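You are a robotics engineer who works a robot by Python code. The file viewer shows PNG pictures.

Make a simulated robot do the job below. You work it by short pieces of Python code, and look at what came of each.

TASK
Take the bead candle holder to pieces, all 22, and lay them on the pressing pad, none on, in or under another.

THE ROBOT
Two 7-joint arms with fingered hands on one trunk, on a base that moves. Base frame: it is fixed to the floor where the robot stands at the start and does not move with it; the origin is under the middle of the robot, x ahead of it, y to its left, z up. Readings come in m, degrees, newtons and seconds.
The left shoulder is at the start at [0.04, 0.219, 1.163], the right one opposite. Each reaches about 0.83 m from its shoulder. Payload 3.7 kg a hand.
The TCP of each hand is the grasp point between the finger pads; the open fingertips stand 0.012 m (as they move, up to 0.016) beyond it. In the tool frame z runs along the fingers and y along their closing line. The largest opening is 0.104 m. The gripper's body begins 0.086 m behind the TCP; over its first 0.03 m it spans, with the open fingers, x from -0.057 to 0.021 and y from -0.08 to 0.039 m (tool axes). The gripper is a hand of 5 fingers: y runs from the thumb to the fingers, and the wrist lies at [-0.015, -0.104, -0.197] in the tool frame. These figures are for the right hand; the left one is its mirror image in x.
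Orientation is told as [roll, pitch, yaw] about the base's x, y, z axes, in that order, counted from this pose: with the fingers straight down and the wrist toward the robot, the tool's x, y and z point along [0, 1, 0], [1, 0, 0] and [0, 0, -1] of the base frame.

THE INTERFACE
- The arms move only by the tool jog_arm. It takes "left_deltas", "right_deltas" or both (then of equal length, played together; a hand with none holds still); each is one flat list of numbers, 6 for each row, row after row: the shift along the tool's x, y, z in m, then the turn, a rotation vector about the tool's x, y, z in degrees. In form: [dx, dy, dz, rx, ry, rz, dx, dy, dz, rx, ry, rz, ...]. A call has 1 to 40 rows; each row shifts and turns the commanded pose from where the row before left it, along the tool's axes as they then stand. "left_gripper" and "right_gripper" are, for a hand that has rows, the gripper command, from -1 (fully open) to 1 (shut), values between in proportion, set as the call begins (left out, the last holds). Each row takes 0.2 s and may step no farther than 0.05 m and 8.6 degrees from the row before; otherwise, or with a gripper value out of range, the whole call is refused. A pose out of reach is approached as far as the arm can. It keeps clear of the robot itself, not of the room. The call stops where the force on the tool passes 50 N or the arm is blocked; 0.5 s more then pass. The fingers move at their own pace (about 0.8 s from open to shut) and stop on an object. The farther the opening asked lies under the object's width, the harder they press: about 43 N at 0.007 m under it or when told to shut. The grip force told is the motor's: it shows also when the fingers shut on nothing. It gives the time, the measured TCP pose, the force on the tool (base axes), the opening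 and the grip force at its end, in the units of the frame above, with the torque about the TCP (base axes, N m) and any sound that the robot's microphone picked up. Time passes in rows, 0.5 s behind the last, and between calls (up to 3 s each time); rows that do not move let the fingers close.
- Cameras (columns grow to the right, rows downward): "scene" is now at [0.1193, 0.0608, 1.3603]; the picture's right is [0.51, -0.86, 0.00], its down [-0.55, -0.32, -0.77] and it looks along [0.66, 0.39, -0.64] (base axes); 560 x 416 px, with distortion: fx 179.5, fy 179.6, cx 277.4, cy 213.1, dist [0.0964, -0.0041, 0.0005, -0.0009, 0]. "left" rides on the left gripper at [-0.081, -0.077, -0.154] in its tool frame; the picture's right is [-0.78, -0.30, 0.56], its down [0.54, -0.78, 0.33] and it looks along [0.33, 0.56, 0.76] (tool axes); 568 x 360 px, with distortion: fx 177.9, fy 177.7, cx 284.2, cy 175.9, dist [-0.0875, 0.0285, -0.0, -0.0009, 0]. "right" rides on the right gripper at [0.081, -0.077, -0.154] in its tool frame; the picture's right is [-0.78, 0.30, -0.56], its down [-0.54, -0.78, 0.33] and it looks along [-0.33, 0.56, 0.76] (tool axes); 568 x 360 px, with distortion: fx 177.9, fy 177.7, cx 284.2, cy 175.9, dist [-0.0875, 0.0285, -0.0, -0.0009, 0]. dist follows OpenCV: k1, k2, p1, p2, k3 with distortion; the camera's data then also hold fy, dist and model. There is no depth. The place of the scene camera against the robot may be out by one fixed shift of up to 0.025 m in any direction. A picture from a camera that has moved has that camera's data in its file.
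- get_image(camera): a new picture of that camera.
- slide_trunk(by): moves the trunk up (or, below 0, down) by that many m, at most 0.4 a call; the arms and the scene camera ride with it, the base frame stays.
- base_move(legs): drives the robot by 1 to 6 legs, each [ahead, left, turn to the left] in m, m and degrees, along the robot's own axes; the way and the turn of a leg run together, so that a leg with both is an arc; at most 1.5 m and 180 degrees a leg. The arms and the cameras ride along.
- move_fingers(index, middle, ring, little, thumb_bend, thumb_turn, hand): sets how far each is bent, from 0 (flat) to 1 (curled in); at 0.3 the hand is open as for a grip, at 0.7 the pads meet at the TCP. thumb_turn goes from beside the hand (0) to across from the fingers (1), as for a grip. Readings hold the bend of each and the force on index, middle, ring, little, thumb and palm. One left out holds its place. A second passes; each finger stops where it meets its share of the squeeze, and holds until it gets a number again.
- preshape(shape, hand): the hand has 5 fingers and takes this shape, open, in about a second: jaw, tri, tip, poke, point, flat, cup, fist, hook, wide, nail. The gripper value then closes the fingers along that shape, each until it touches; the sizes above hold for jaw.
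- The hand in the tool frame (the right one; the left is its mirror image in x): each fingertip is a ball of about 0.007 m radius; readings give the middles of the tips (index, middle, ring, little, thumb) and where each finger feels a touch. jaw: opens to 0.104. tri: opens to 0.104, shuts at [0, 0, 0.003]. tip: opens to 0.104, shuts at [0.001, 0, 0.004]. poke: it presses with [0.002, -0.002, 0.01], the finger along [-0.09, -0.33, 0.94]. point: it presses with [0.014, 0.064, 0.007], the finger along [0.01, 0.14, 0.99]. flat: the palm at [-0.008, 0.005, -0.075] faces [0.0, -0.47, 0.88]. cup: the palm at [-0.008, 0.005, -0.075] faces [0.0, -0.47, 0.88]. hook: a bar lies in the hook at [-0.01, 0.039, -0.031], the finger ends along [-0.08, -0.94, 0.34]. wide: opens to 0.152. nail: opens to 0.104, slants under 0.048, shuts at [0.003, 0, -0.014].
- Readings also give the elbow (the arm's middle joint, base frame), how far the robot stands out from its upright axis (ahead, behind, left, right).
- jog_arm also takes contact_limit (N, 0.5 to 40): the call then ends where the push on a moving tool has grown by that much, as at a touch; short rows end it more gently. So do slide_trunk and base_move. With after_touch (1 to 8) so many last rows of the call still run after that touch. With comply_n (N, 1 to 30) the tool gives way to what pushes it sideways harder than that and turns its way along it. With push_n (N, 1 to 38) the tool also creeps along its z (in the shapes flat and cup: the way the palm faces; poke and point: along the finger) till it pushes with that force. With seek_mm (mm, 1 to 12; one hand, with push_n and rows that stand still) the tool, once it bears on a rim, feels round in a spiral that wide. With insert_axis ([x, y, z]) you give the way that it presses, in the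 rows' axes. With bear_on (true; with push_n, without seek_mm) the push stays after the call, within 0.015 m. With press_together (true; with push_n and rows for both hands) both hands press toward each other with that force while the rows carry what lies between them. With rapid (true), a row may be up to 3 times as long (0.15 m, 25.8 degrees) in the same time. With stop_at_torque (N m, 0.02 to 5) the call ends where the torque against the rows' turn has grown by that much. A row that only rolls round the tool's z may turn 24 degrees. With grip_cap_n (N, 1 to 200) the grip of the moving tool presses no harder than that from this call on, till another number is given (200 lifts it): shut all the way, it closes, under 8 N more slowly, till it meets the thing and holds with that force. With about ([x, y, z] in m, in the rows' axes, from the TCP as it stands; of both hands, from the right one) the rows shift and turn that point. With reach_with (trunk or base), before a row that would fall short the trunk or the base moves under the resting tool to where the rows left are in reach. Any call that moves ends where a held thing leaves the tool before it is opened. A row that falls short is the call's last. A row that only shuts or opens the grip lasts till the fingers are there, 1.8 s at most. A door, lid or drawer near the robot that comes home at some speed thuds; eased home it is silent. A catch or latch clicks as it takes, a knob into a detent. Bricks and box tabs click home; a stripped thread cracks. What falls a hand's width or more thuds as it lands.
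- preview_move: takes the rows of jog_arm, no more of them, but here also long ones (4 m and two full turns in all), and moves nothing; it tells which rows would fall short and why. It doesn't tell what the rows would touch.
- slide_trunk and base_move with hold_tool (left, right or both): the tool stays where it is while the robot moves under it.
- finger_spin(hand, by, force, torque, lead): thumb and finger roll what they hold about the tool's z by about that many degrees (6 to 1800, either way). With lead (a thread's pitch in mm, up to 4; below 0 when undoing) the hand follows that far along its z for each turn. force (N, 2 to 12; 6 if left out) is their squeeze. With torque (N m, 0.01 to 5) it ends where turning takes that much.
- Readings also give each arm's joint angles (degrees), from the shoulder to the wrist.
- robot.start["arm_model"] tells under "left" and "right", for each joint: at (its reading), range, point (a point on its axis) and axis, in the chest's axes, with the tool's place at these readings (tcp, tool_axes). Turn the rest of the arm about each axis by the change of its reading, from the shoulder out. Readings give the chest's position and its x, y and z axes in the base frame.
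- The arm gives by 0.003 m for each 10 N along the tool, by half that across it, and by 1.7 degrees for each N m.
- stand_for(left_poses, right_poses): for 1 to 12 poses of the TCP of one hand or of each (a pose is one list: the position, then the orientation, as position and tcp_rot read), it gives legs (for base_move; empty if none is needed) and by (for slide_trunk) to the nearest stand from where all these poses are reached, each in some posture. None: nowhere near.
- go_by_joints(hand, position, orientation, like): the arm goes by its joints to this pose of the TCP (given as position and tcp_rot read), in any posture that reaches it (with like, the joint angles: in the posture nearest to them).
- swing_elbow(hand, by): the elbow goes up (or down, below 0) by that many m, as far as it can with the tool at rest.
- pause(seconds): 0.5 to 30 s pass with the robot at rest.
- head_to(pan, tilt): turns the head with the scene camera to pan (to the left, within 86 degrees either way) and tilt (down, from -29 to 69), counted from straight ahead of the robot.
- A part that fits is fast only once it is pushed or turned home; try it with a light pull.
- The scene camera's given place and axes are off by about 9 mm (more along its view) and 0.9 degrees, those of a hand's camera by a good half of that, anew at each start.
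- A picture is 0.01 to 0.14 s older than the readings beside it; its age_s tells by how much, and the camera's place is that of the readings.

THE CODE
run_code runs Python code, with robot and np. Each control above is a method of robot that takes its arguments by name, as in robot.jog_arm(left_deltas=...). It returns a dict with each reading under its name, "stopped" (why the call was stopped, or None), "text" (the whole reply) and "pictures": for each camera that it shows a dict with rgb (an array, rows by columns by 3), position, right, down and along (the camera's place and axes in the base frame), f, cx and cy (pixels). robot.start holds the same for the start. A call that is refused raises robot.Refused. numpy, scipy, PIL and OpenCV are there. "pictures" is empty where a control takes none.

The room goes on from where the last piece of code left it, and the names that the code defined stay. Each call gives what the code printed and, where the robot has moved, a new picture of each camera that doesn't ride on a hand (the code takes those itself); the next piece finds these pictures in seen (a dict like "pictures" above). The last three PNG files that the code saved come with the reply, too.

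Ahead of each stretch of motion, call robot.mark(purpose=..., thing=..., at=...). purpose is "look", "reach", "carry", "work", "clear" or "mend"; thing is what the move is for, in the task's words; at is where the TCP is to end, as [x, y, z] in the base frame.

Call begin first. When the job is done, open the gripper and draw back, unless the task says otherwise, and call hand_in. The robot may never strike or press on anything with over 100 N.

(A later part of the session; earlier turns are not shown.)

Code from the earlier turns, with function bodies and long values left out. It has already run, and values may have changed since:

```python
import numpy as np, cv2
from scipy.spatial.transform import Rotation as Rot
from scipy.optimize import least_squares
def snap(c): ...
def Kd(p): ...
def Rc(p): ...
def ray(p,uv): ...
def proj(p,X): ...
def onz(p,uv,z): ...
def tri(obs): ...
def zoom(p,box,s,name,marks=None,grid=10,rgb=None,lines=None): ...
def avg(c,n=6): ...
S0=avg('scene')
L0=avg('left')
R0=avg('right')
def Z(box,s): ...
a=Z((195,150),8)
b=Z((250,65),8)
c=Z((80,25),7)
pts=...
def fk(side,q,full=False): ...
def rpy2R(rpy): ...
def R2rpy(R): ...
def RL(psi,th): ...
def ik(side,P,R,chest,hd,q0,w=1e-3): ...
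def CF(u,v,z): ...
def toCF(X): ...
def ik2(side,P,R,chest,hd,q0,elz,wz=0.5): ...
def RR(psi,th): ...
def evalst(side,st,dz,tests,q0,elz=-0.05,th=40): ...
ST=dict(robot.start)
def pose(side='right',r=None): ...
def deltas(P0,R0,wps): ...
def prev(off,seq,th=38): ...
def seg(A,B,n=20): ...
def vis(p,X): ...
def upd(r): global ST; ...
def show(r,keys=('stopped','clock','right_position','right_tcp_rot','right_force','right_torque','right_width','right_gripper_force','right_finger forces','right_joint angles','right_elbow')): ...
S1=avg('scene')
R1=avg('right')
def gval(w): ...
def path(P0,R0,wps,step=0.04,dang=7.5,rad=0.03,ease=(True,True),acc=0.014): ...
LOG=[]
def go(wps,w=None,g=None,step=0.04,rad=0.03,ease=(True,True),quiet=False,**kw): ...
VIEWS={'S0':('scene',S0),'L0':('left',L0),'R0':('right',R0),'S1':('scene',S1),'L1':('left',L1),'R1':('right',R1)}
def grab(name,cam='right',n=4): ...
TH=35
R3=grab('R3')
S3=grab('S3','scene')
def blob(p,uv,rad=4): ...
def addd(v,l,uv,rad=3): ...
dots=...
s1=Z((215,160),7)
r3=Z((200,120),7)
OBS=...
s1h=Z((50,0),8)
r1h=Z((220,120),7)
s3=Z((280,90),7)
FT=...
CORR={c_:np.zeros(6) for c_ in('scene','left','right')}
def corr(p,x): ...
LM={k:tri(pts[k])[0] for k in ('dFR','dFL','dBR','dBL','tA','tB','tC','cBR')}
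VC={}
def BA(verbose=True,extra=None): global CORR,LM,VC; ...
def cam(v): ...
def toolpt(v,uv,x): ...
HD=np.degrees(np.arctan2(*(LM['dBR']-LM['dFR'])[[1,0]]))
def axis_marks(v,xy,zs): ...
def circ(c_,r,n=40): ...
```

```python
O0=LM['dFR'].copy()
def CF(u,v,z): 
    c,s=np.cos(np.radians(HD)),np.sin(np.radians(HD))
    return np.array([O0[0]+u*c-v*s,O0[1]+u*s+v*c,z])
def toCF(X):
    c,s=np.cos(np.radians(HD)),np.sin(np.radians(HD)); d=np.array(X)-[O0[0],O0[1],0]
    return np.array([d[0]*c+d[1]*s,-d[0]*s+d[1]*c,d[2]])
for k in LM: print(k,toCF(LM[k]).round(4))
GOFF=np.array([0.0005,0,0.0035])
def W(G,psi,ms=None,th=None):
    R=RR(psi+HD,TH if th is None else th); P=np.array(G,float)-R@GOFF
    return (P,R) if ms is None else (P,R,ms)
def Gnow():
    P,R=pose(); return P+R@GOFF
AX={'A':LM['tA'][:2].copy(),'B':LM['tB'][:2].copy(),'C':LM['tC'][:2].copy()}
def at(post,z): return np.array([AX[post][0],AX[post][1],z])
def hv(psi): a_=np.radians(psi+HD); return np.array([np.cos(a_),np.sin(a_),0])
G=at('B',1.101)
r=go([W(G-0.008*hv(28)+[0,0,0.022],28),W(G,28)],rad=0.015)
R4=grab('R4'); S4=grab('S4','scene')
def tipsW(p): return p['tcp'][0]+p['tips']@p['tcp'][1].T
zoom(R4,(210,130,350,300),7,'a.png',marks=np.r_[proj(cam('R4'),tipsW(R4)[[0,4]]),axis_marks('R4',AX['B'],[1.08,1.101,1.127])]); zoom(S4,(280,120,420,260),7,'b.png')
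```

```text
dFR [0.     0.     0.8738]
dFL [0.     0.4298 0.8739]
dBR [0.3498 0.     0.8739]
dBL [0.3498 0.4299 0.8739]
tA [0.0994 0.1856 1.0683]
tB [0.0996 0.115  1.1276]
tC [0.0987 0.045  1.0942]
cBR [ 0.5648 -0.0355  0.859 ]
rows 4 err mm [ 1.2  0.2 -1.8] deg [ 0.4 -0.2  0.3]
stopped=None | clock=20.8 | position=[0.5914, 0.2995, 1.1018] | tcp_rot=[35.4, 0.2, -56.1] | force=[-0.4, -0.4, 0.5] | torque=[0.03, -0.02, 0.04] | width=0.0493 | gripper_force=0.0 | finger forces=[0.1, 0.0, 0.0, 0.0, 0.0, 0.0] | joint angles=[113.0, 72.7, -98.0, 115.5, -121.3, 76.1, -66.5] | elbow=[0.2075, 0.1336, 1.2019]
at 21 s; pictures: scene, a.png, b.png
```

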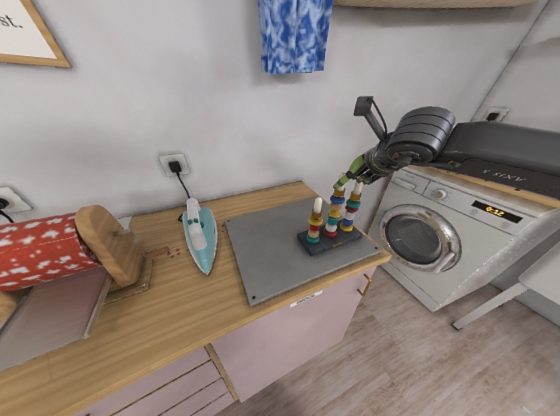

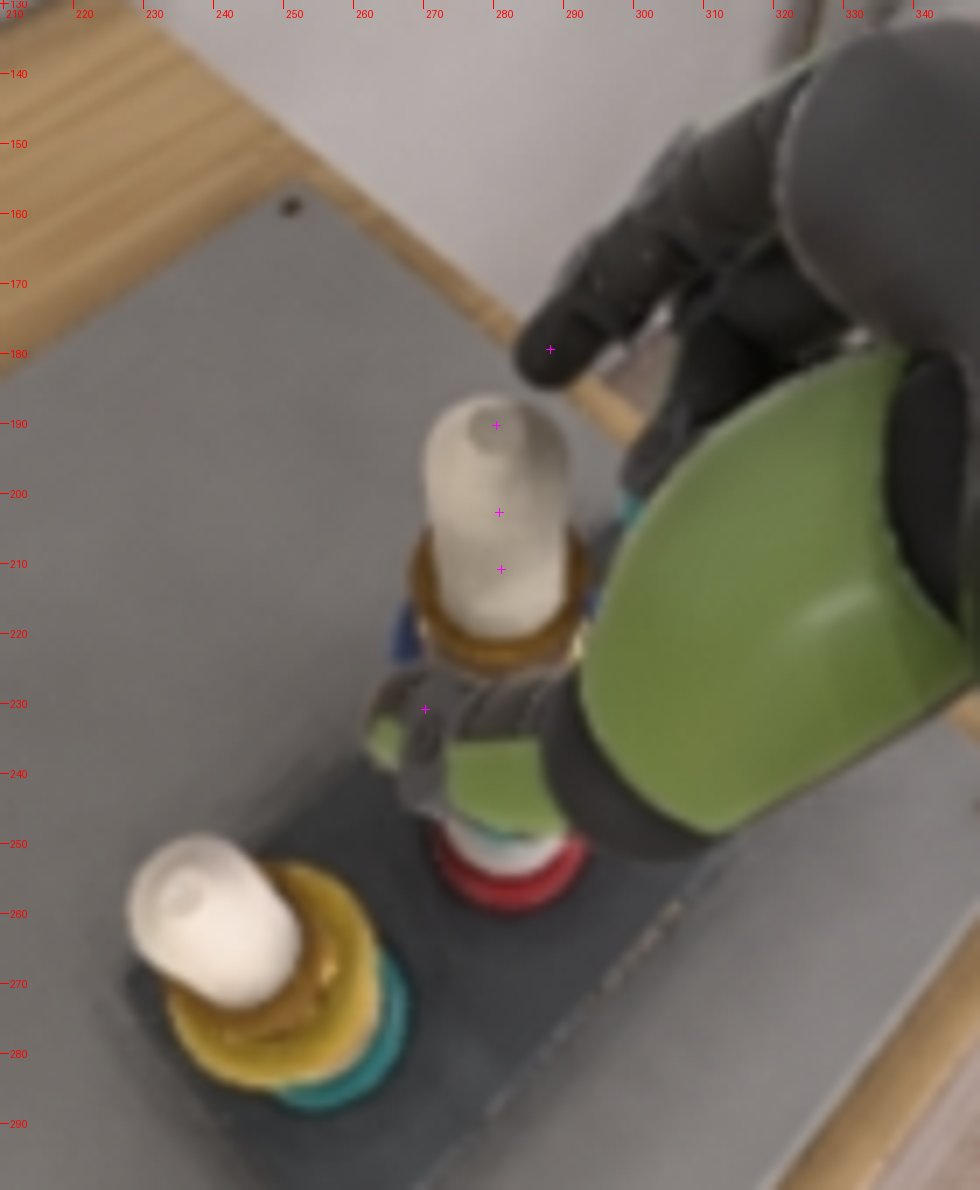

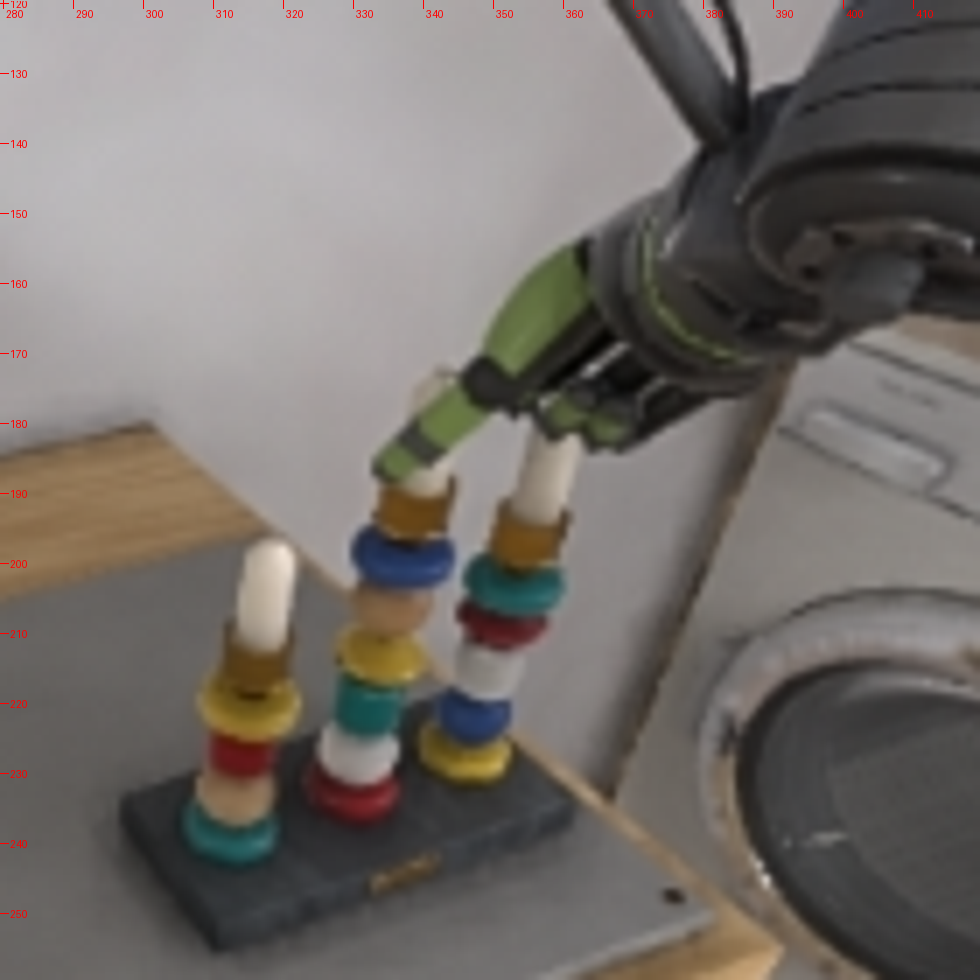

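```python
def grip(cap=8):
    r=upd(robot.jog_arm(right_deltas=[0,0,0,0,0,0],right_gripper=1,grip_cap_n=cap)); show(r); print('tips',r['right_fingertips'][0],r['right_fingertips'][4]); return r
r=grip(8)
Gg=Gnow(); print(Gg)
robot.mark(purpose='carry',thing='middle candle',at=list(CF(0.325,0.41,0.91)))
P,R=pose()
r=go([(P+[0,0,0.03],R)],step=0.01,contact_limit=5)
print(r['text'][:300])
R5=grab('R5'); S5=grab('S5','scene')
zoom(R5,(210,130,350,300),7,'a.png'); zoom(S5,(280,120,420,260),7,'b.png')
```

```text
stopped=None | clock=22.9 | position=[0.5916, 0.2998, 1.1023] | tcp_rot=[35.4, 0.1, -56.1] | force=[0.6, -0.4, 0.4] | torque=[0.0, 0.02, 0.0] | width=0.0164 | gripper_force=7.9 | finger forces=[6.4, 0.1, 0.1, 0.0, 6.3, 0.0] | joint angles=[113.1, 72.7, -98.0, 115.5, -121.3, 76.2, -66.5] | elbow=[0.2075, 0.1336, 1.2019]
tips [0.0011, 0.0147, 0.0037] [-0.001, -0.0175, 0.0029]
[0.59361862 0.30116185 1.0997367 ]
rows 4 err mm [-1.  -0.1  2.4] deg [0. 0. 0.]
stopped=None | clock=24.9 | position=[0.5906, 0.2997, 1.1347] | tcp_rot=[35.4, 0.1, -56.1] | force=[0.5, 1.1, -1.0] | torque=[0.02, -0.03, -0.01] | width=0.0174 | gripper_force=8.0 | finger forces=[7.2, 0.0, 0.0, 0.0, 7.3, 0.0] | joint angles=[115.6, 71.3, -95.4, 113.3, -117.8, 79.3, -69.3] | elbow=[0.209, 0.1358, 1.2113]
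clock: 24.9
left_position: [0.328, 1.016, 1.3018]
left_tcp_rot: [-0.1, 0.1, 0.2]
left_force: [0.0, 0.6, -0.1]
left_torque: [0.0, 0.01, 0.0]
left_width: 0.1036
left_gripper_force: 0.0
left_shape: jaw
left_bend: [0.3, 0.3, 0.3, 0.3, 0.3, 0.97]
left_finger forces: [0.0, 0.0, 0.0, 0.1, 0.0, 0.0]
left_fi
at 25 s; pictures: scene, a.png, b.png
```

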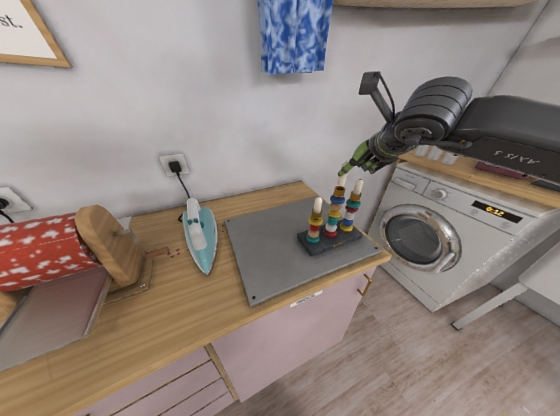

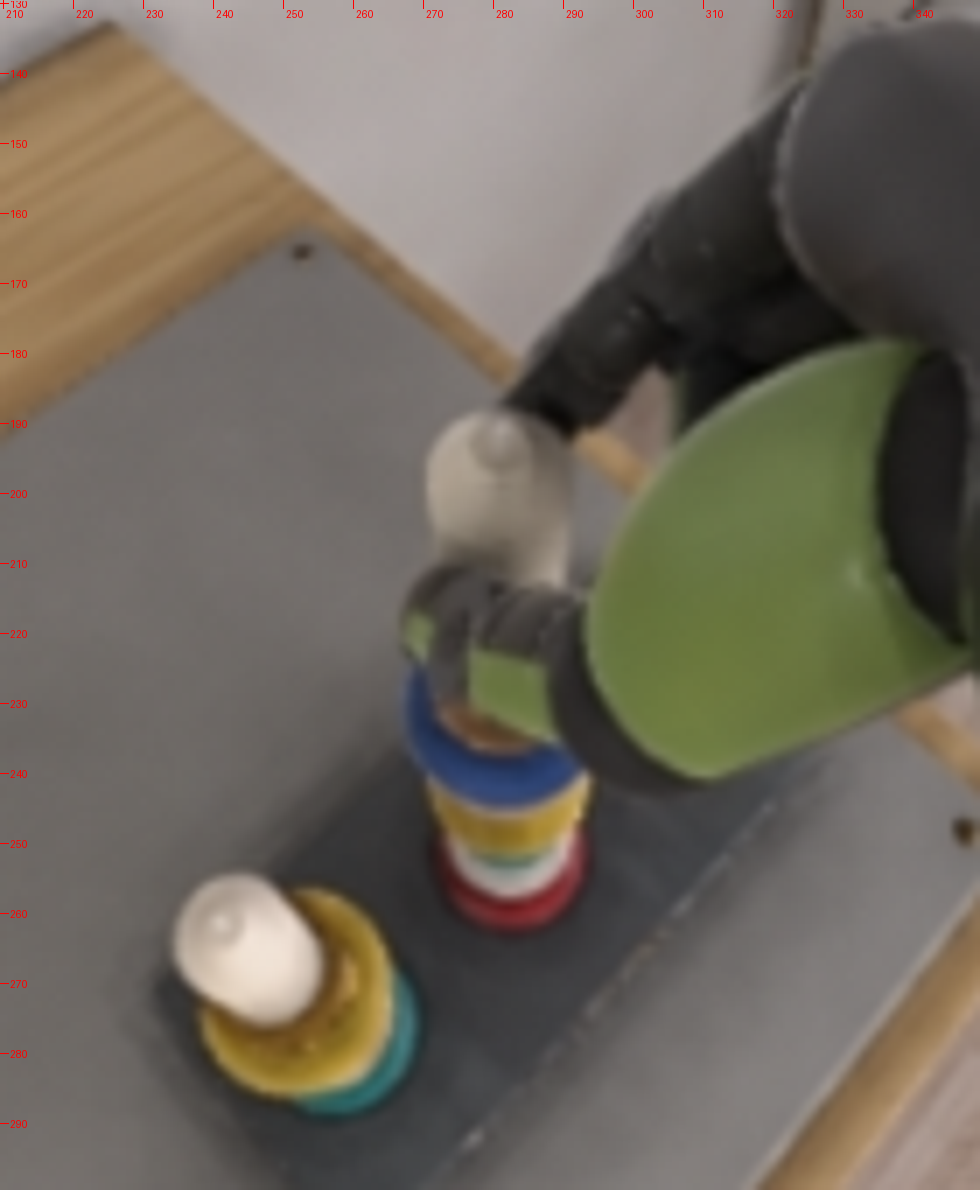

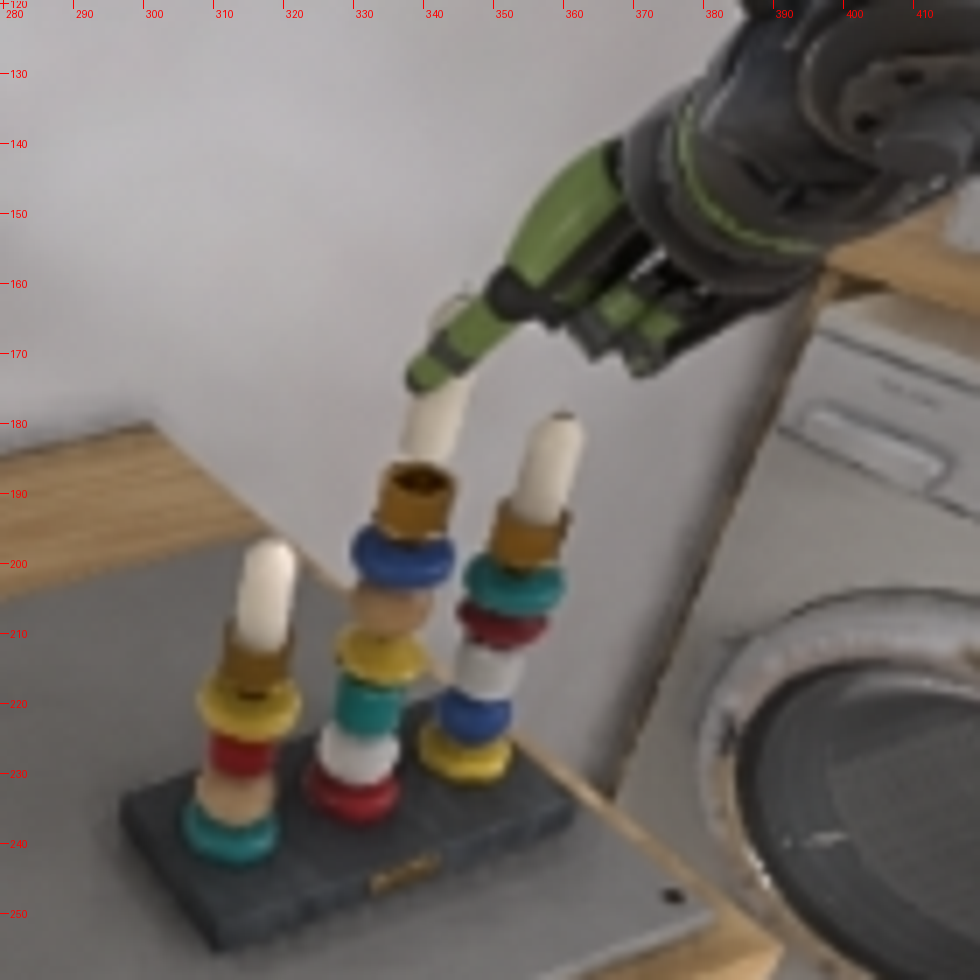

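```python
print(ST['right_bend'],ST['right_fingertips'])
Gn=Gnow(); print(Gn)
c5=cam('S5'); zoom(S5,(320,155,365,205),20,'a.png',marks=axis_marks('S5',Gn[:2]+[-0.008,0.006],np.arange(1.08,1.16,0.01)))
ZP=0.874
T=CF(0.332,0.408,ZP+0.037+0.014)
wps=[W(Gn+[0.03,0.06,0.012],28),W(T+[-0.01,-0.02,0.10],28),W(T,28)]
P0,R0=pose(); rows=path(P0,R0,wps,rad=0.06); print(len(rows)); print(robot.preview_move(right_deltas=deltas(P0,R0,rows))['text'])
r=go(wps,rad=0.06)
R6=grab('R6'); S6=grab('S6','scene')
zoom(R6,(0,0,568,360),2,'b.png',grid=50); zoom(S6,(190,140,380,280),6,'c.png')
```

```text
[0.65, 1.0, 1.0, 1.0, 0.63, 1.0] [[0.0009, 0.013, 0.0039], [-0.0081, -0.0023, -0.0575], [-0.025, -0.0041, -0.0665], [-0.0374, -0.0047, -0.07], [0.001, -0.0166, 0.0026]]
[0.59261862 0.30106185 1.1321367 ]
14
every row is in reach
right fingertips at the last pose, as now bent (base frame): [[0.804, 0.603, 0.924], [0.76, 0.592, 0.969], [0.743, 0.584, 0.966], [0.733, 0.578, 0.963], [0.787, 0.628, 0.924]]
rows 14 err mm [ 1.5 -0.6 -2.6] deg [-0.3  0.1 -0.2]
stopped=None | clock=28.7 | position=[0.7943, 0.613, 0.925] | tcp_rot=[34.8, -0.2, -56.6] | force=[-0.2, -0.6, -0.3] | torque=[0.01, -0.01, -0.02] | width=0.0173 | gripper_force=7.6 | finger forces=[7.1, 0.1, 0.0, 0.0, 7.2, 0.1] | joint angles=[86.6, 1.9, -103.0, 47.6, -133.8, 63.4, -48.0] | elbow=[0.414, 0.4348, 1.1398]
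at 29 s; pictures: scene, a.png, b.png, c.png
```

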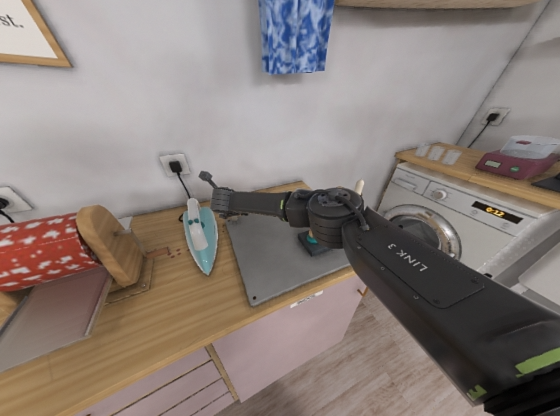

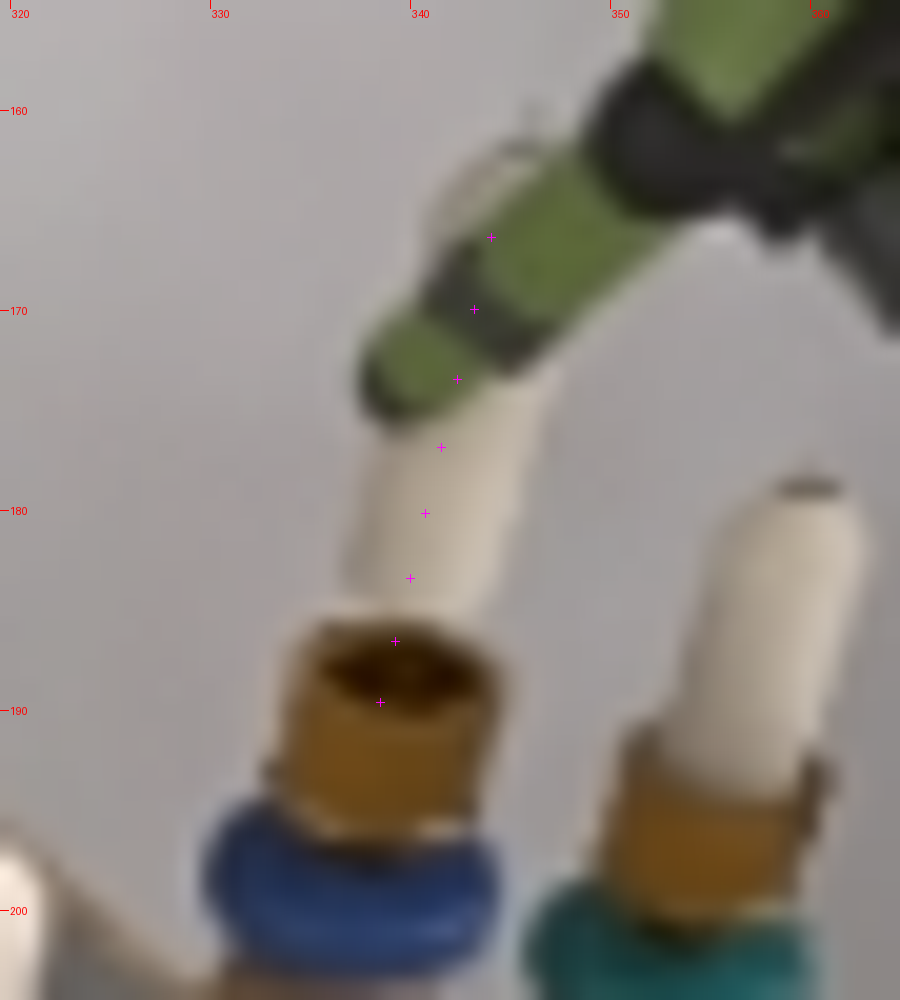

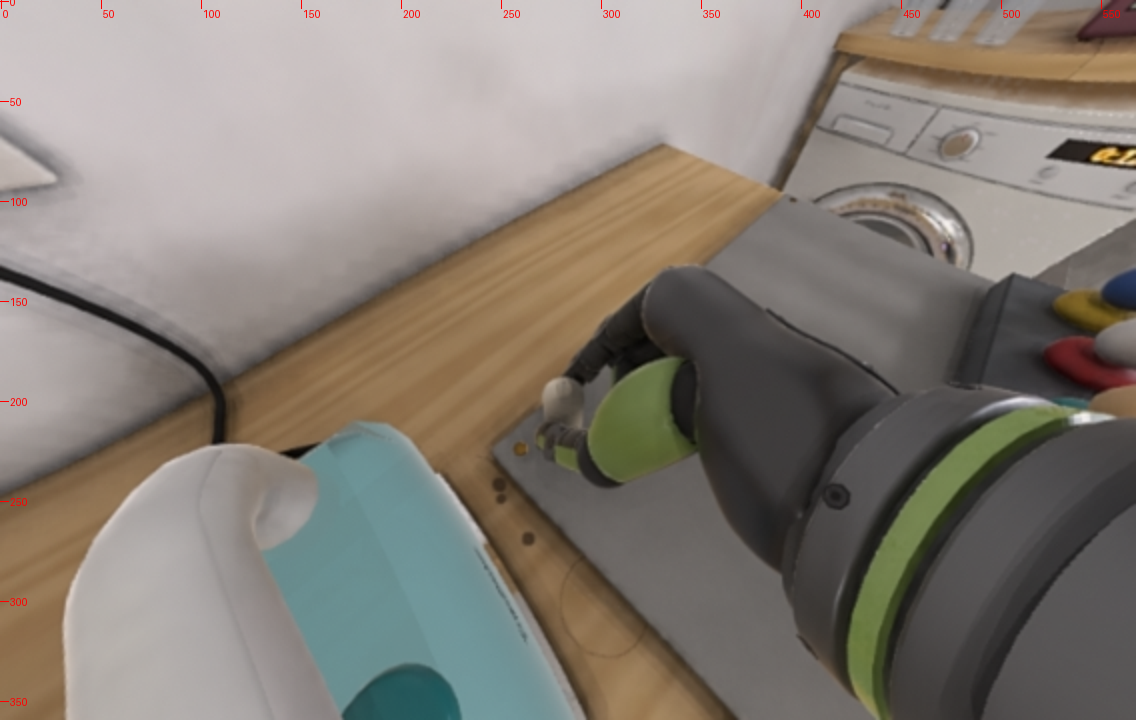

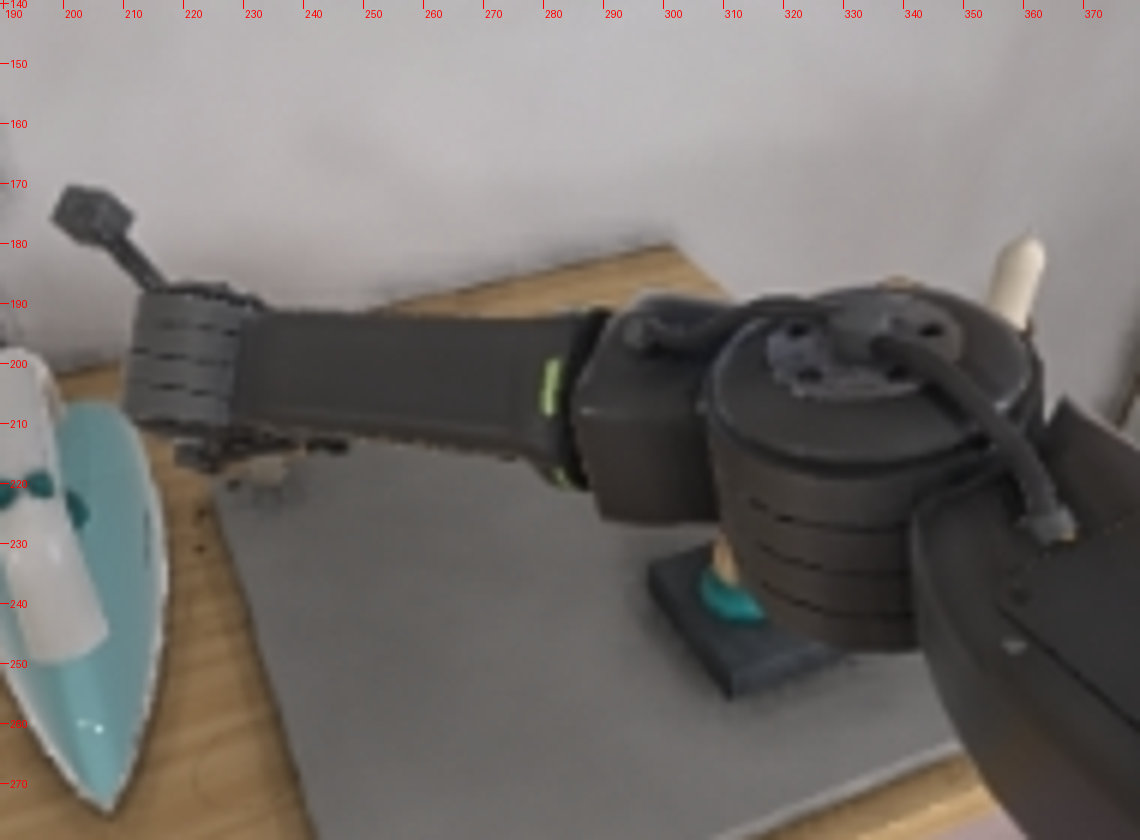

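```python
r=robot.get_image(camera='right'); print(r.keys()); print(r['text'][:600])
def lower(d,lim=2.0,step=0.0025,**kw):
    P,R=pose(); n=int(np.ceil(d/step)); rows=[(P-[0,0,d*(i+1)/n],R) for i in range(n)]
    r=upd(robot.jog_arm(right_deltas=deltas(P,R,rows),contact_limit=lim,**kw)); LOG.append(r); show(r); print('G',Gnow().round(4)); return r
r=lower(0.02)
print(r['text'][:200])
R7=grab('R7'); zoom(R7,(210,130,350,300),7,'a.png')
```

```text
dict_keys(['stopped', 'text', 'taken', 'pictures'])
taken
stopped=stopped in row 7 (right hand): the force on the tool changed by as much as was asked; the commanded pose now lies on the row's line, as far along as the tool got | clock=30.6 | position=[0.7947, 0.6143, 0.9159] | tcp_rot=[34.8, -0.2, -56.6] | force=[-0.7, 0.3, 1.4] | torque=[0.0, 0.0, 0.01] | width=0.0177 | gripper_force=7.5 | finger forces=[7.5, 0.1, 0.0, 0.1, 7.4, 0.1] | joint angles=[85.5, 1.5, -103.5, 46.7, -134.4, 62.5, -47.5] | elbow=[0.4144, 0.4403, 1.1331]
G [0.7967 0.6156 0.9133]
clock: 30.6
left_position: [0.3272, 1.018, 1.3007]
left_tcp_rot: [-0.2, 0.2, 0.2]
left_force: [-0.3, -1.7, 0.1]
left_torque: [0.02, -0.04, 0.0]
left_width: 0.1036
left_gripper_force: 0.1
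left_shape: j
at 31 s; pictures: scene, a.png
```

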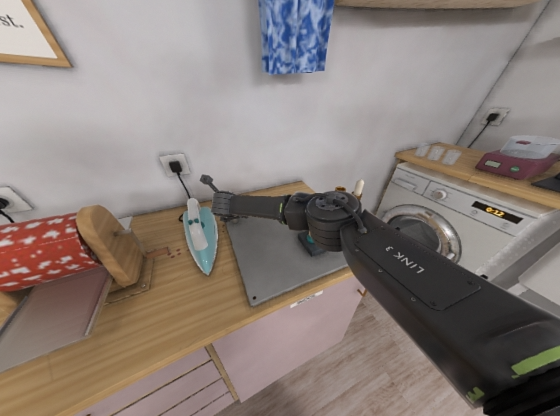

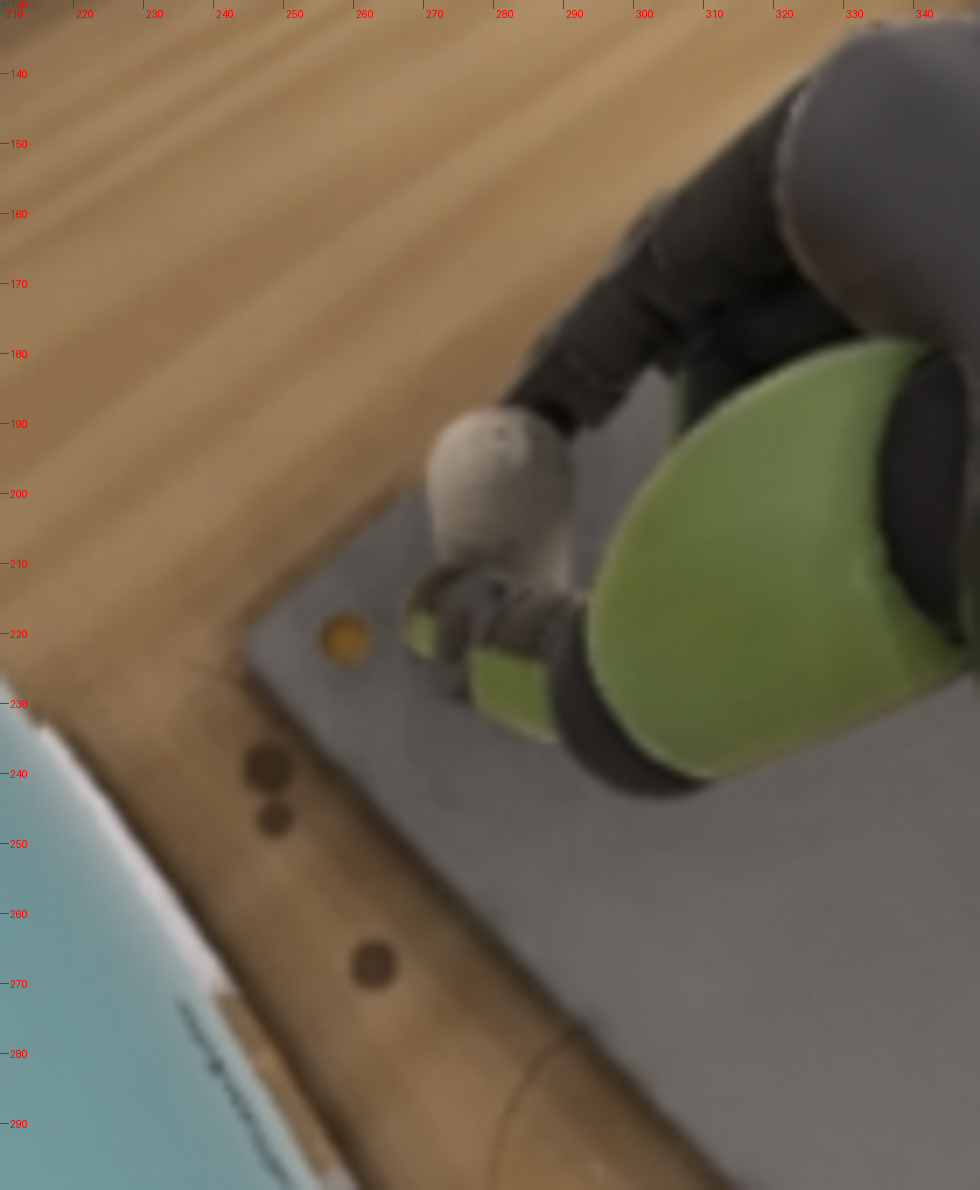

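```python
def autodots(v,rad=3,skip=()):
    p=cam(v); H,Wd=p['rgb'].shape[:2]; out=[]
    for l in('dFR','dFL','dBR','dBL'):
        if l in skip: continue
        cc=(LM[l]-p['position'])@Rc(p).T
        if cc[2]<0.05 or np.hypot(cc[0],cc[1])/cc[2]>1.9: continue
        uv=proj(p,LM[l]); rr=int(max(3,round(0.0045*178/cc[2])+2))
        q=blob(p,uv,rr)
        if q is None: continue
        g=p['rgb'].astype(float).mean(2); u0,v0=int(round(q[0])),int(round(q[1])); w=g[v0-rr:v0+rr+1,u0-rr:u0+rr+1]
        out.append((l,q,q-uv,np.median(w)-g[v0,u0],np.median(w)))
    return out
for v in('R4','R5','R6','R7','S2','S3','S4','S5'):
    print(v,[(l,q.round(1).tolist(),d.round(1).tolist(),round(c_),round(m)) for l,q,d,c_,m in autodots(v)])
zoom(R6,(380,80,568,240),6,'a.png')
```

```text
R4 [('dFR', [351.3, 244.8], [-0.2, -0.1], 69, 120), ('dBR', [251.1, 159.1], [-0.1, -0.0], 55, 109), ('dBL', [93.0, 269.4], [0.2, 0.2], 50, 106)]
R5 [('dFR', [347.2, 248.2], [-0.5, 0.3], 75, 119), ('dBR', [252.7, 165.5], [-0.4, -0.1], 40, 102), ('dBL', [106.1, 270.9], [-0.6, 0.3], 47, 103)]
R6 [('dBR', [396.0, 99.5], [-0.0, 0.4], 56, 120), ('dBL', [259.3, 224.3], [0.1, 1.2], 13, 82)]
R7 [('dBR', [398.3, 95.4], [-0.7, 0.8], 72, 123), ('dBL', [257.9, 219.6], [-0.6, -0.3], 7, 77)]
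S2 [('dFR', [375.8, 247.9], [0.8, -0.2], 88, 121), ('dFL', [253.5, 297.3], [0.6, -0.5], 77, 114), ('dBR', [314.0, 197.5], [-2.1, -0.1], 6, 106), ('dBL', [228.0, 220.4], [0.5, -0.3], 48, 98)]
S3 [('dFR', [375.5, 247.9], [0.9, -0.3], 73, 112), ('dFL', [253.4, 297.4], [0.8, -0.5], 84, 113), ('dBR', [314.3, 197.1], [-1.7, -0.6], 12, 106), ('dBL', [227.9, 220.6], [0.6, -0.3], 46, 95)]
S4 [('dFR', [375.8, 247.6], [1.0, -0.3], 69, 110), ('dFL', [253.3, 297.1], [0.8, -0.4], 88, 113), ('dBR', [315.2, 196.6], [-0.9, -0.7], 15, 109), ('dBL', [227.9, 220.3], [0.7, -0.2], 50, 100)]
S5 [('dFR', [375.7, 247.6], [0.9, -0.3], 75, 111), ('dFL', [253.3, 297.1], [0.8, -0.5], 88, 114), ('dBR', [314.4, 197.0], [-1.7, -0.4], 11, 104), ('dBL', [227.9, 220.3], [0.7, -0.3], 50, 100)]
at 31 s; pictures: a.png
```

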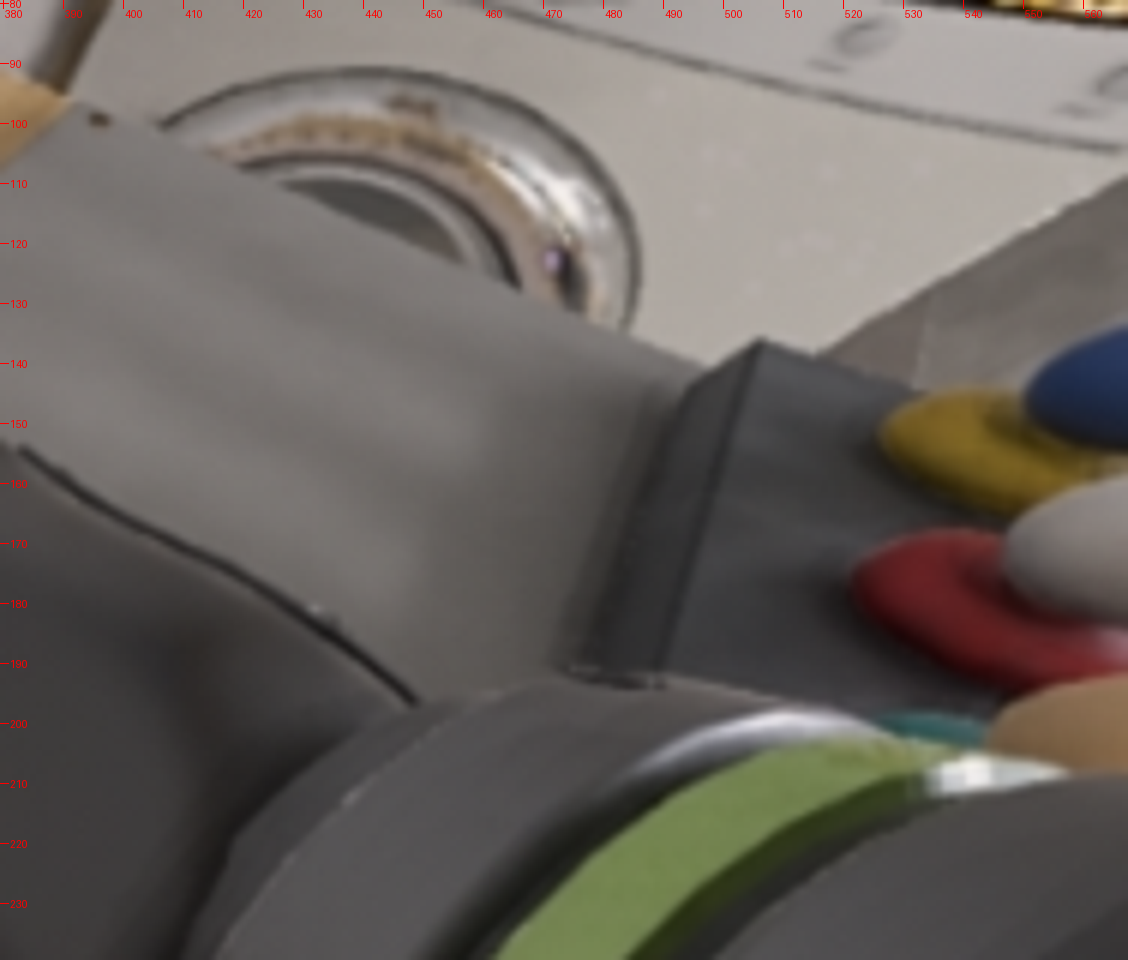

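```python
def blob(p,uv,rad=4):
    g=p['rgb'][:,:,2].astype(float); u,v=uv
    for it in range(4):
        u0,v0=int(round(u)),int(round(v))
        if u0-rad<0 or v0-rad<0 or u0+rad>=g.shape[1] or v0+rad>=g.shape[0]: return None
        w=g[v0-rad:v0+rad+1,u0-rad:u0+rad+1]; yy,xx=np.mgrid[v0-rad:v0+rad+1,u0-rad:u0+rad+1]
        bg=np.median(w); d=np.clip(bg-w,0,None); m=(xx-u)**2+(yy-v)**2<=(rad-(0 if it==0 else 0.7))**2; d=d*m
        d=np.clip(d-0.3*d.max(),0,None)
        if d.sum()<=0: return None
        u,v=(d*xx).sum()/d.sum(),(d*yy).sum()/d.sum()
    return np.array([u,v])
for v in('R4','R5','R6','R7','S2','S3','S4','S5'):
    for l,q,d,c_,m in autodots(v,skip=('dBR',) if v[0]=='S' else ()):
        OBS.append((v,l,q,0.3))
r4=Z((210,130),7)
OBS+=[('R4','tB',r4(496,428),0.7),('R4','tA',r4(183,893),0.7),('R5','tA',r4(225,926),0.7)]
BA()
O0=LM['dFR'].copy(); HD=np.degrees(np.arctan2(*(LM['dBR']-LM['dFR'])[[1,0]])); print(HD)
for k in LM: print(k,toCF(LM[k]).round(4))
```

```text
scene [-6.7  6.8 17. ] [-0.64  0.44 -0.41] sd [1.7 1.8 1.5]
left [-2.   4.4 -9.6] [-0.18 -0.11  0.08] sd [3.3 2.8 2.5]
right [ 3.5  6.8 -4.1] [-0.13  0.11 -0.34] sd [1.  1.  1.6]
dFR [0.504  0.1764 0.8743] [1.1 1.  1.6]
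dFL [0.4614 0.6041 0.8744] [1.3 0.9 1.6]
dBR [0.8523 0.2111 0.8744] [1.3 1.  1.6]
dBL [0.8096 0.6388 0.8743] [1.4 0.9 1.6]
tA [0.5845 0.3709 1.0689] [1.4 1.  2.5]
tB [0.5919 0.3011 1.1278] [1.5 1.1 2.1]
tC [0.598  0.2312 1.0945] [2.7 1.6 2.7]
cBR [1.0697 0.1969 0.8595] [7.8 2.7 6.2]
[('S0', 'tB', (0.5, -0.3)), ('L0', 'tB', (-0.6, 0.1)), ('R3', 'tB', (-0.1, 0.6)), ('R1', 'tip0', (-0.9, 1.9)), ('R3', 'tip0', (0.6, -0.4)), ('S1', 'tip0', (0.3, 0.9)), ('S1', 'tip4', (-1.3, -0.5)), ('S3', 'tip4', (1.0, -0.7)), ('R1', 'tip4', (1.0, -1.9))]
cost 19.62555192148368
5.68983548138861
dFR [0.     0.     0.8743]
dFL [0.     0.4298 0.8744]
dBR [ 0.35   -0.      0.8744]
dBL [0.35   0.4298 0.8743]
tA [0.0994 0.1856 1.0689]
tB [0.0999 0.1154 1.1278]
tC [0.099  0.0453 1.0945]
cBR [ 0.5649 -0.0356  0.8595]
at 31 s; pictures: none, as the robot has not moved
```

```python
from scipy.special import erf
STK={'A':['disc','ball','barrel','disc','cup','candle'],'B':['disc','ball','barrel','saucer','ball','disc','cup','candle'],'C':['disc','ball','barrel','saucer','disc','cup','candle']}
PAR=dict(zb=0.894,discR=.022,discH=.015,discE=.0075,ballR=.018,ballH=.033,barrelR=.0145,barrelH=.033,saucerR=.021,saucerH=.026,saucerT=.009,saucerB=.002,cupR=.0145,cupH=.024,cupG=.005,candR=.0105,candH=.04)
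for k in 'ABC': PAR[k+'x'],PAR[k+'y']=LM['t'+k][:2]
def stack(Q,post):
    z=Q['zb']; out=[]
    for t in STK[post]:
        if t=='disc':
            H=Q['discH']; a_=np.linspace(-np.pi/2,np.pi/2,9); pr=np.c_[Q['discR']-Q['discE']+Q['discE']*np.cos(a_),z+H/2+H/2*np.sin(a_)]
        elif t=='ball':
            H=Q['ballH']; m=np.arcsin(min(H/2/Q['ballR'],0.999)); a_=np.linspace(-m,m,11); pr=np.c_[Q['ballR']*np.cos(a_),z+H/2+H/2*np.sin(a_)/np.sin(m)]
        elif t=='barrel':
            H=Q['barrelH']; R_=Q['barrelR']; pr=np.array([[R_-.001,z],[R_,z+.001],[R_,z+H-.001],[R_-.001,z+H]])
        elif t=='saucer':
            H=Q['saucerH']; pr=np.array([[Q['saucerT'],z],[Q['saucerR'],z+H/2-Q['saucerB']],[Q['saucerR'],z+H/2+Q['saucerB']],[Q['saucerT'],z+H]])
        elif t=='cup':
            z+=Q['cupG']; H=Q['cupH']; pr=np.array([[Q['cupR'],z],[Q['cupR'],z+H]])
        else:
            H=Q['candH']; pr=np.array([[Q['candR'],z],[Q['candR'],z+H],[0.004,z+H+0.007]])
        out.append((t,pr,z,z+H)); z+=H
    return out
TT=np.linspace(0,2*np.pi,28,endpoint=False)
def hull(pc,xy,pr):
    X=np.concatenate([np.c_[xy[0]+r*np.cos(TT),xy[1]+r*np.sin(TT),np.full(len(TT),z)] for r,z in pr])
    uv=proj(pc,X); idx=cv2.convexHull(uv.astype(np.float32),returnPoints=False)[:,0]; return uv[idx]
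def sdist(h,px):
    e=np.roll(h,-1,0)-h; n=np.c_[e[:,1],-e[:,0]]; n/=np.linalg.norm(n,axis=1)[:,None]+1e-12
    if ((h.mean(0)-h)*n).sum()>0: n=-n
    return (px@n.T-(h*n).sum(1)).max(1)
def hulls(Q,v,pc=None):
    pc=pc or cam(v); out=[]
    order=sorted('ABC',key=lambda k:-np.hypot(Q[k+'x']-pc['position'][0],Q[k+'y']-pc['position'][1]))
    for k in order:
        for i,(t,pr,z0,z1) in enumerate(stack(Q,k)):
            if (k,i) in GONE.get(v,()): continue
            out.append(((k,i),hull(pc,(Q[k+'x'],Q[k+'y']),pr)))
    return out
GONE={v:{('B',7)} for v in('R5','S5','R6','R7')}
HANDPOLY=np.array([(279,180),(300,150),(325,128),(352,126),(450,185),(568,195),(568,360),(415,360),(385,285),(345,235),(305,257),(285,253),(266,248),(258,234),(266,221),(289,219),(296,205),(295,190),(286,189)],np.int32)
FV={}
def prep(v,Q,excl=None):
    pc=cam(v); H,Wd=pc['rgb'].shape[:2]; m=np.zeros((H,Wd),np.uint8)
    for k,h in hulls(Q,v):
        if np.abs(h).max()<2000: cv2.fillConvexPoly(m,h.round().astype(np.int32),1)
    m=cv2.dilate(m,np.ones((7,7),np.uint8))
    if excl is not None: cv2.fillPoly(m,[np.array(excl,np.int32)],0)
    yy,xx=np.nonzero(m); px=np.c_[xx,yy].astype(float)
    gx=np.unique((px//7).astype(int),axis=0)*7+3
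    Bg=np.exp(-((px[:,None,:]-gx[None])**2).sum(2)/(2*4.5**2)); Bg/=Bg.sum(1)[:,None]
    FV[v]=dict(pc=pc,px=px,I=pc['rgb'][yy,xx].astype(float),Bg=Bg,sig=0.62 if v[0]=='S' else 0.75)
def design(Q,v,sh):
    F=FV[v]; px=F['px']-sh; T=np.ones(len(px)); cols=[]; reg=[]
    for k,h in hulls(Q,v,F['pc'])[::-1]:
        al=0.5*(1-erf(sdist(h,px)/F['sig']/np.sqrt(2))); w=al*T; T=T*(1-al)
        c0,s0=F.setdefault(('c',k),(h.mean(0),np.ptp(h,axis=0).max()/2)); d=np.clip((px-c0)/s0,-1.3,1.3)
        cols+=[w,w*d[:,0],w*d[:,1],w*d[:,0]**2,w*d[:,1]**2,w*d[:,0]*d[:,1]]; reg+=[1e-3,.3,.3,1,1,1]
    A=np.c_[np.array(cols).T,F['Bg']*T[:,None]]; reg+=[0.02]*F['Bg'].shape[1]
    return A,np.array(reg)
def fit(Q,views,free,iters=6,prior=None):
    Q=dict(Q); SH={v:np.zeros(2) for v in views}; Q0=dict(Q)
    for it in range(iters):
        n=len(free)+2*len(views); Hs=np.zeros((n,n)); g=np.zeros(n); tot=0
        for j,v in enumerate(views):
            F=FV[v]; A,reg=design(Q,v,SH[v]); w=F.get('w',np.ones(len(A))); I=F['I']-100
            N=np.linalg.inv((A*w[:,None]).T@A+np.diag(reg)); Cc=N@((A*w[:,None]).T@I); M=A@Cc; e=I-M; F['M']=M+100
            w2=1/(1+(e**2).sum(1)/(25**2)); F['w']=w2; J=[]; ix=[]
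            for i,k in enumerate(free):
                Q2=dict(Q); Q2[k]+=2e-4; J.append((design(Q2,v,SH[v])[0]@Cc-M)/2e-4); ix.append(i)
            for i in range(2):
                s=SH[v].copy(); s[i]+=0.1; J.append((design(Q,v,s)[0]@Cc-M)/0.1); ix.append(len(free)+2*j+i)
            J=[d-A@(N@((A*w[:,None]).T@d)) for d in J]
            J=np.array([(d*np.sqrt(w2)[:,None]).ravel() for d in J]).T/25; ee=(e*np.sqrt(w2)[:,None]).ravel()/25
            Hs[np.ix_(ix,ix)]+=J.T@J; g[ix]+=J.T@ee; tot+=ee@ee
            for i in range(2): k=len(free)+2*j+i; Hs[k,k]+=1/0.25**2; g[k]-=SH[v][i]/0.25**2
        for i,k in enumerate(free): Hs[i,i]+=1/0.003**2; g[i]-=(Q[k]-Q0[k])/0.003**2
        dx=np.linalg.solve(Hs,g)
        for i,k in enumerate(free): Q[k]+=dx[i]*1.2
        for j,v in enumerate(views): SH[v]+=dx[len(free)+2*j:][:2]*1.2
        print(it,round(tot,1),end='; ')
    sd=np.sqrt(np.diag(np.linalg.inv(Hs)))
    print(); print({k:(round(Q[k]*1000,1),round(sd[i]*1000,1)) for i,k in enumerate(free)}); print({v:SH[v].round(2).tolist() for v in views})
    return Q
for v in('S0','S1','L0','R0'): prep(v,PAR)
for v in('R3','R4','R6'): prep(v,PAR,HANDPOLY)
import time; t0=time.time()
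PAR=fit(PAR,['S0','S1','L0','R0'],list(PAR),iters=5); print(time.time()-t0)
def overlay(v,box,s,name,Q=None):
    return zoom(VIEWS[v][1],box,s,name,lines=[np.r_[h,h[:1]] for k,h in hulls(Q or PAR,v) if np.abs(h).max()<2000])
overlay('S1',(295,168,370,258),12,'a.png'); overlay('R0',(110,78,205,170),12,'b.png'); overlay('R6',(480,110,568,220),10,'c.png')
```

```text
0 2057.5; 1 1694.4; 2 1674.1; 3 1670.7; 4 1669.2; 
{'zb': (np.float64(898.9), np.float64(0.8)), 'discR': (np.float64(22.1), np.float64(0.1)), 'discH': (np.float64(13.4), np.float64(0.5)), 'discE': (np.float64(7.4), np.float64(0.9)), 'ballR': (np.float64(18.0), np.float64(0.1)), 'ballH': (np.float64(34.3), np.float64(0.2)), 'barrelR': (np.float64(14.6), np.float64(0.1)), 'barrelH': (np.float64(28.7), np.float64(0.4)), 'saucerR': (np.float64(19.7), np.float64(0.2)), 'saucerH': (np.float64(25.5), np.float64(0.2)), 'saucerT': (np.float64(9.6), np.float64(0.5)), 'saucerB': (np.float64(1.5), np.float64(0.4)), 'cupR': (np.float64(14.9), np.float64(0.2)), 'cupH': (np.float64(21.5), np.float64(0.4)), 'cupG': (np.float64(7.8), np.float64(0.5)), 'candR': (np.float64(10.3), np.float64(0.1)), 'candH': (np.float64(41.4), np.float64(0.2)), 'Ax': (np.float64(584.7), np.float64(0.4)), 'Ay': (np.float64(370.2), np.float64(0.3)), 'Bx': (np.float64(591.4), np.float64(0.4)), 'By': (np.float64(300.6), np.float64(0.2)), 'Cx': (np.float64(598.2), np.float64(0.5)), 'Cy': (np.float64(231.1), np.float64(0.2))}
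{'S0': [-0.14, 0.06], 'S1': [-0.34, -0.04], 'L0': [-0.13, 0.29], 'R0': [-0.08, -0.2]}
10.318780183792114
at 31 s; pictures: a.png, b.png, c.png
```

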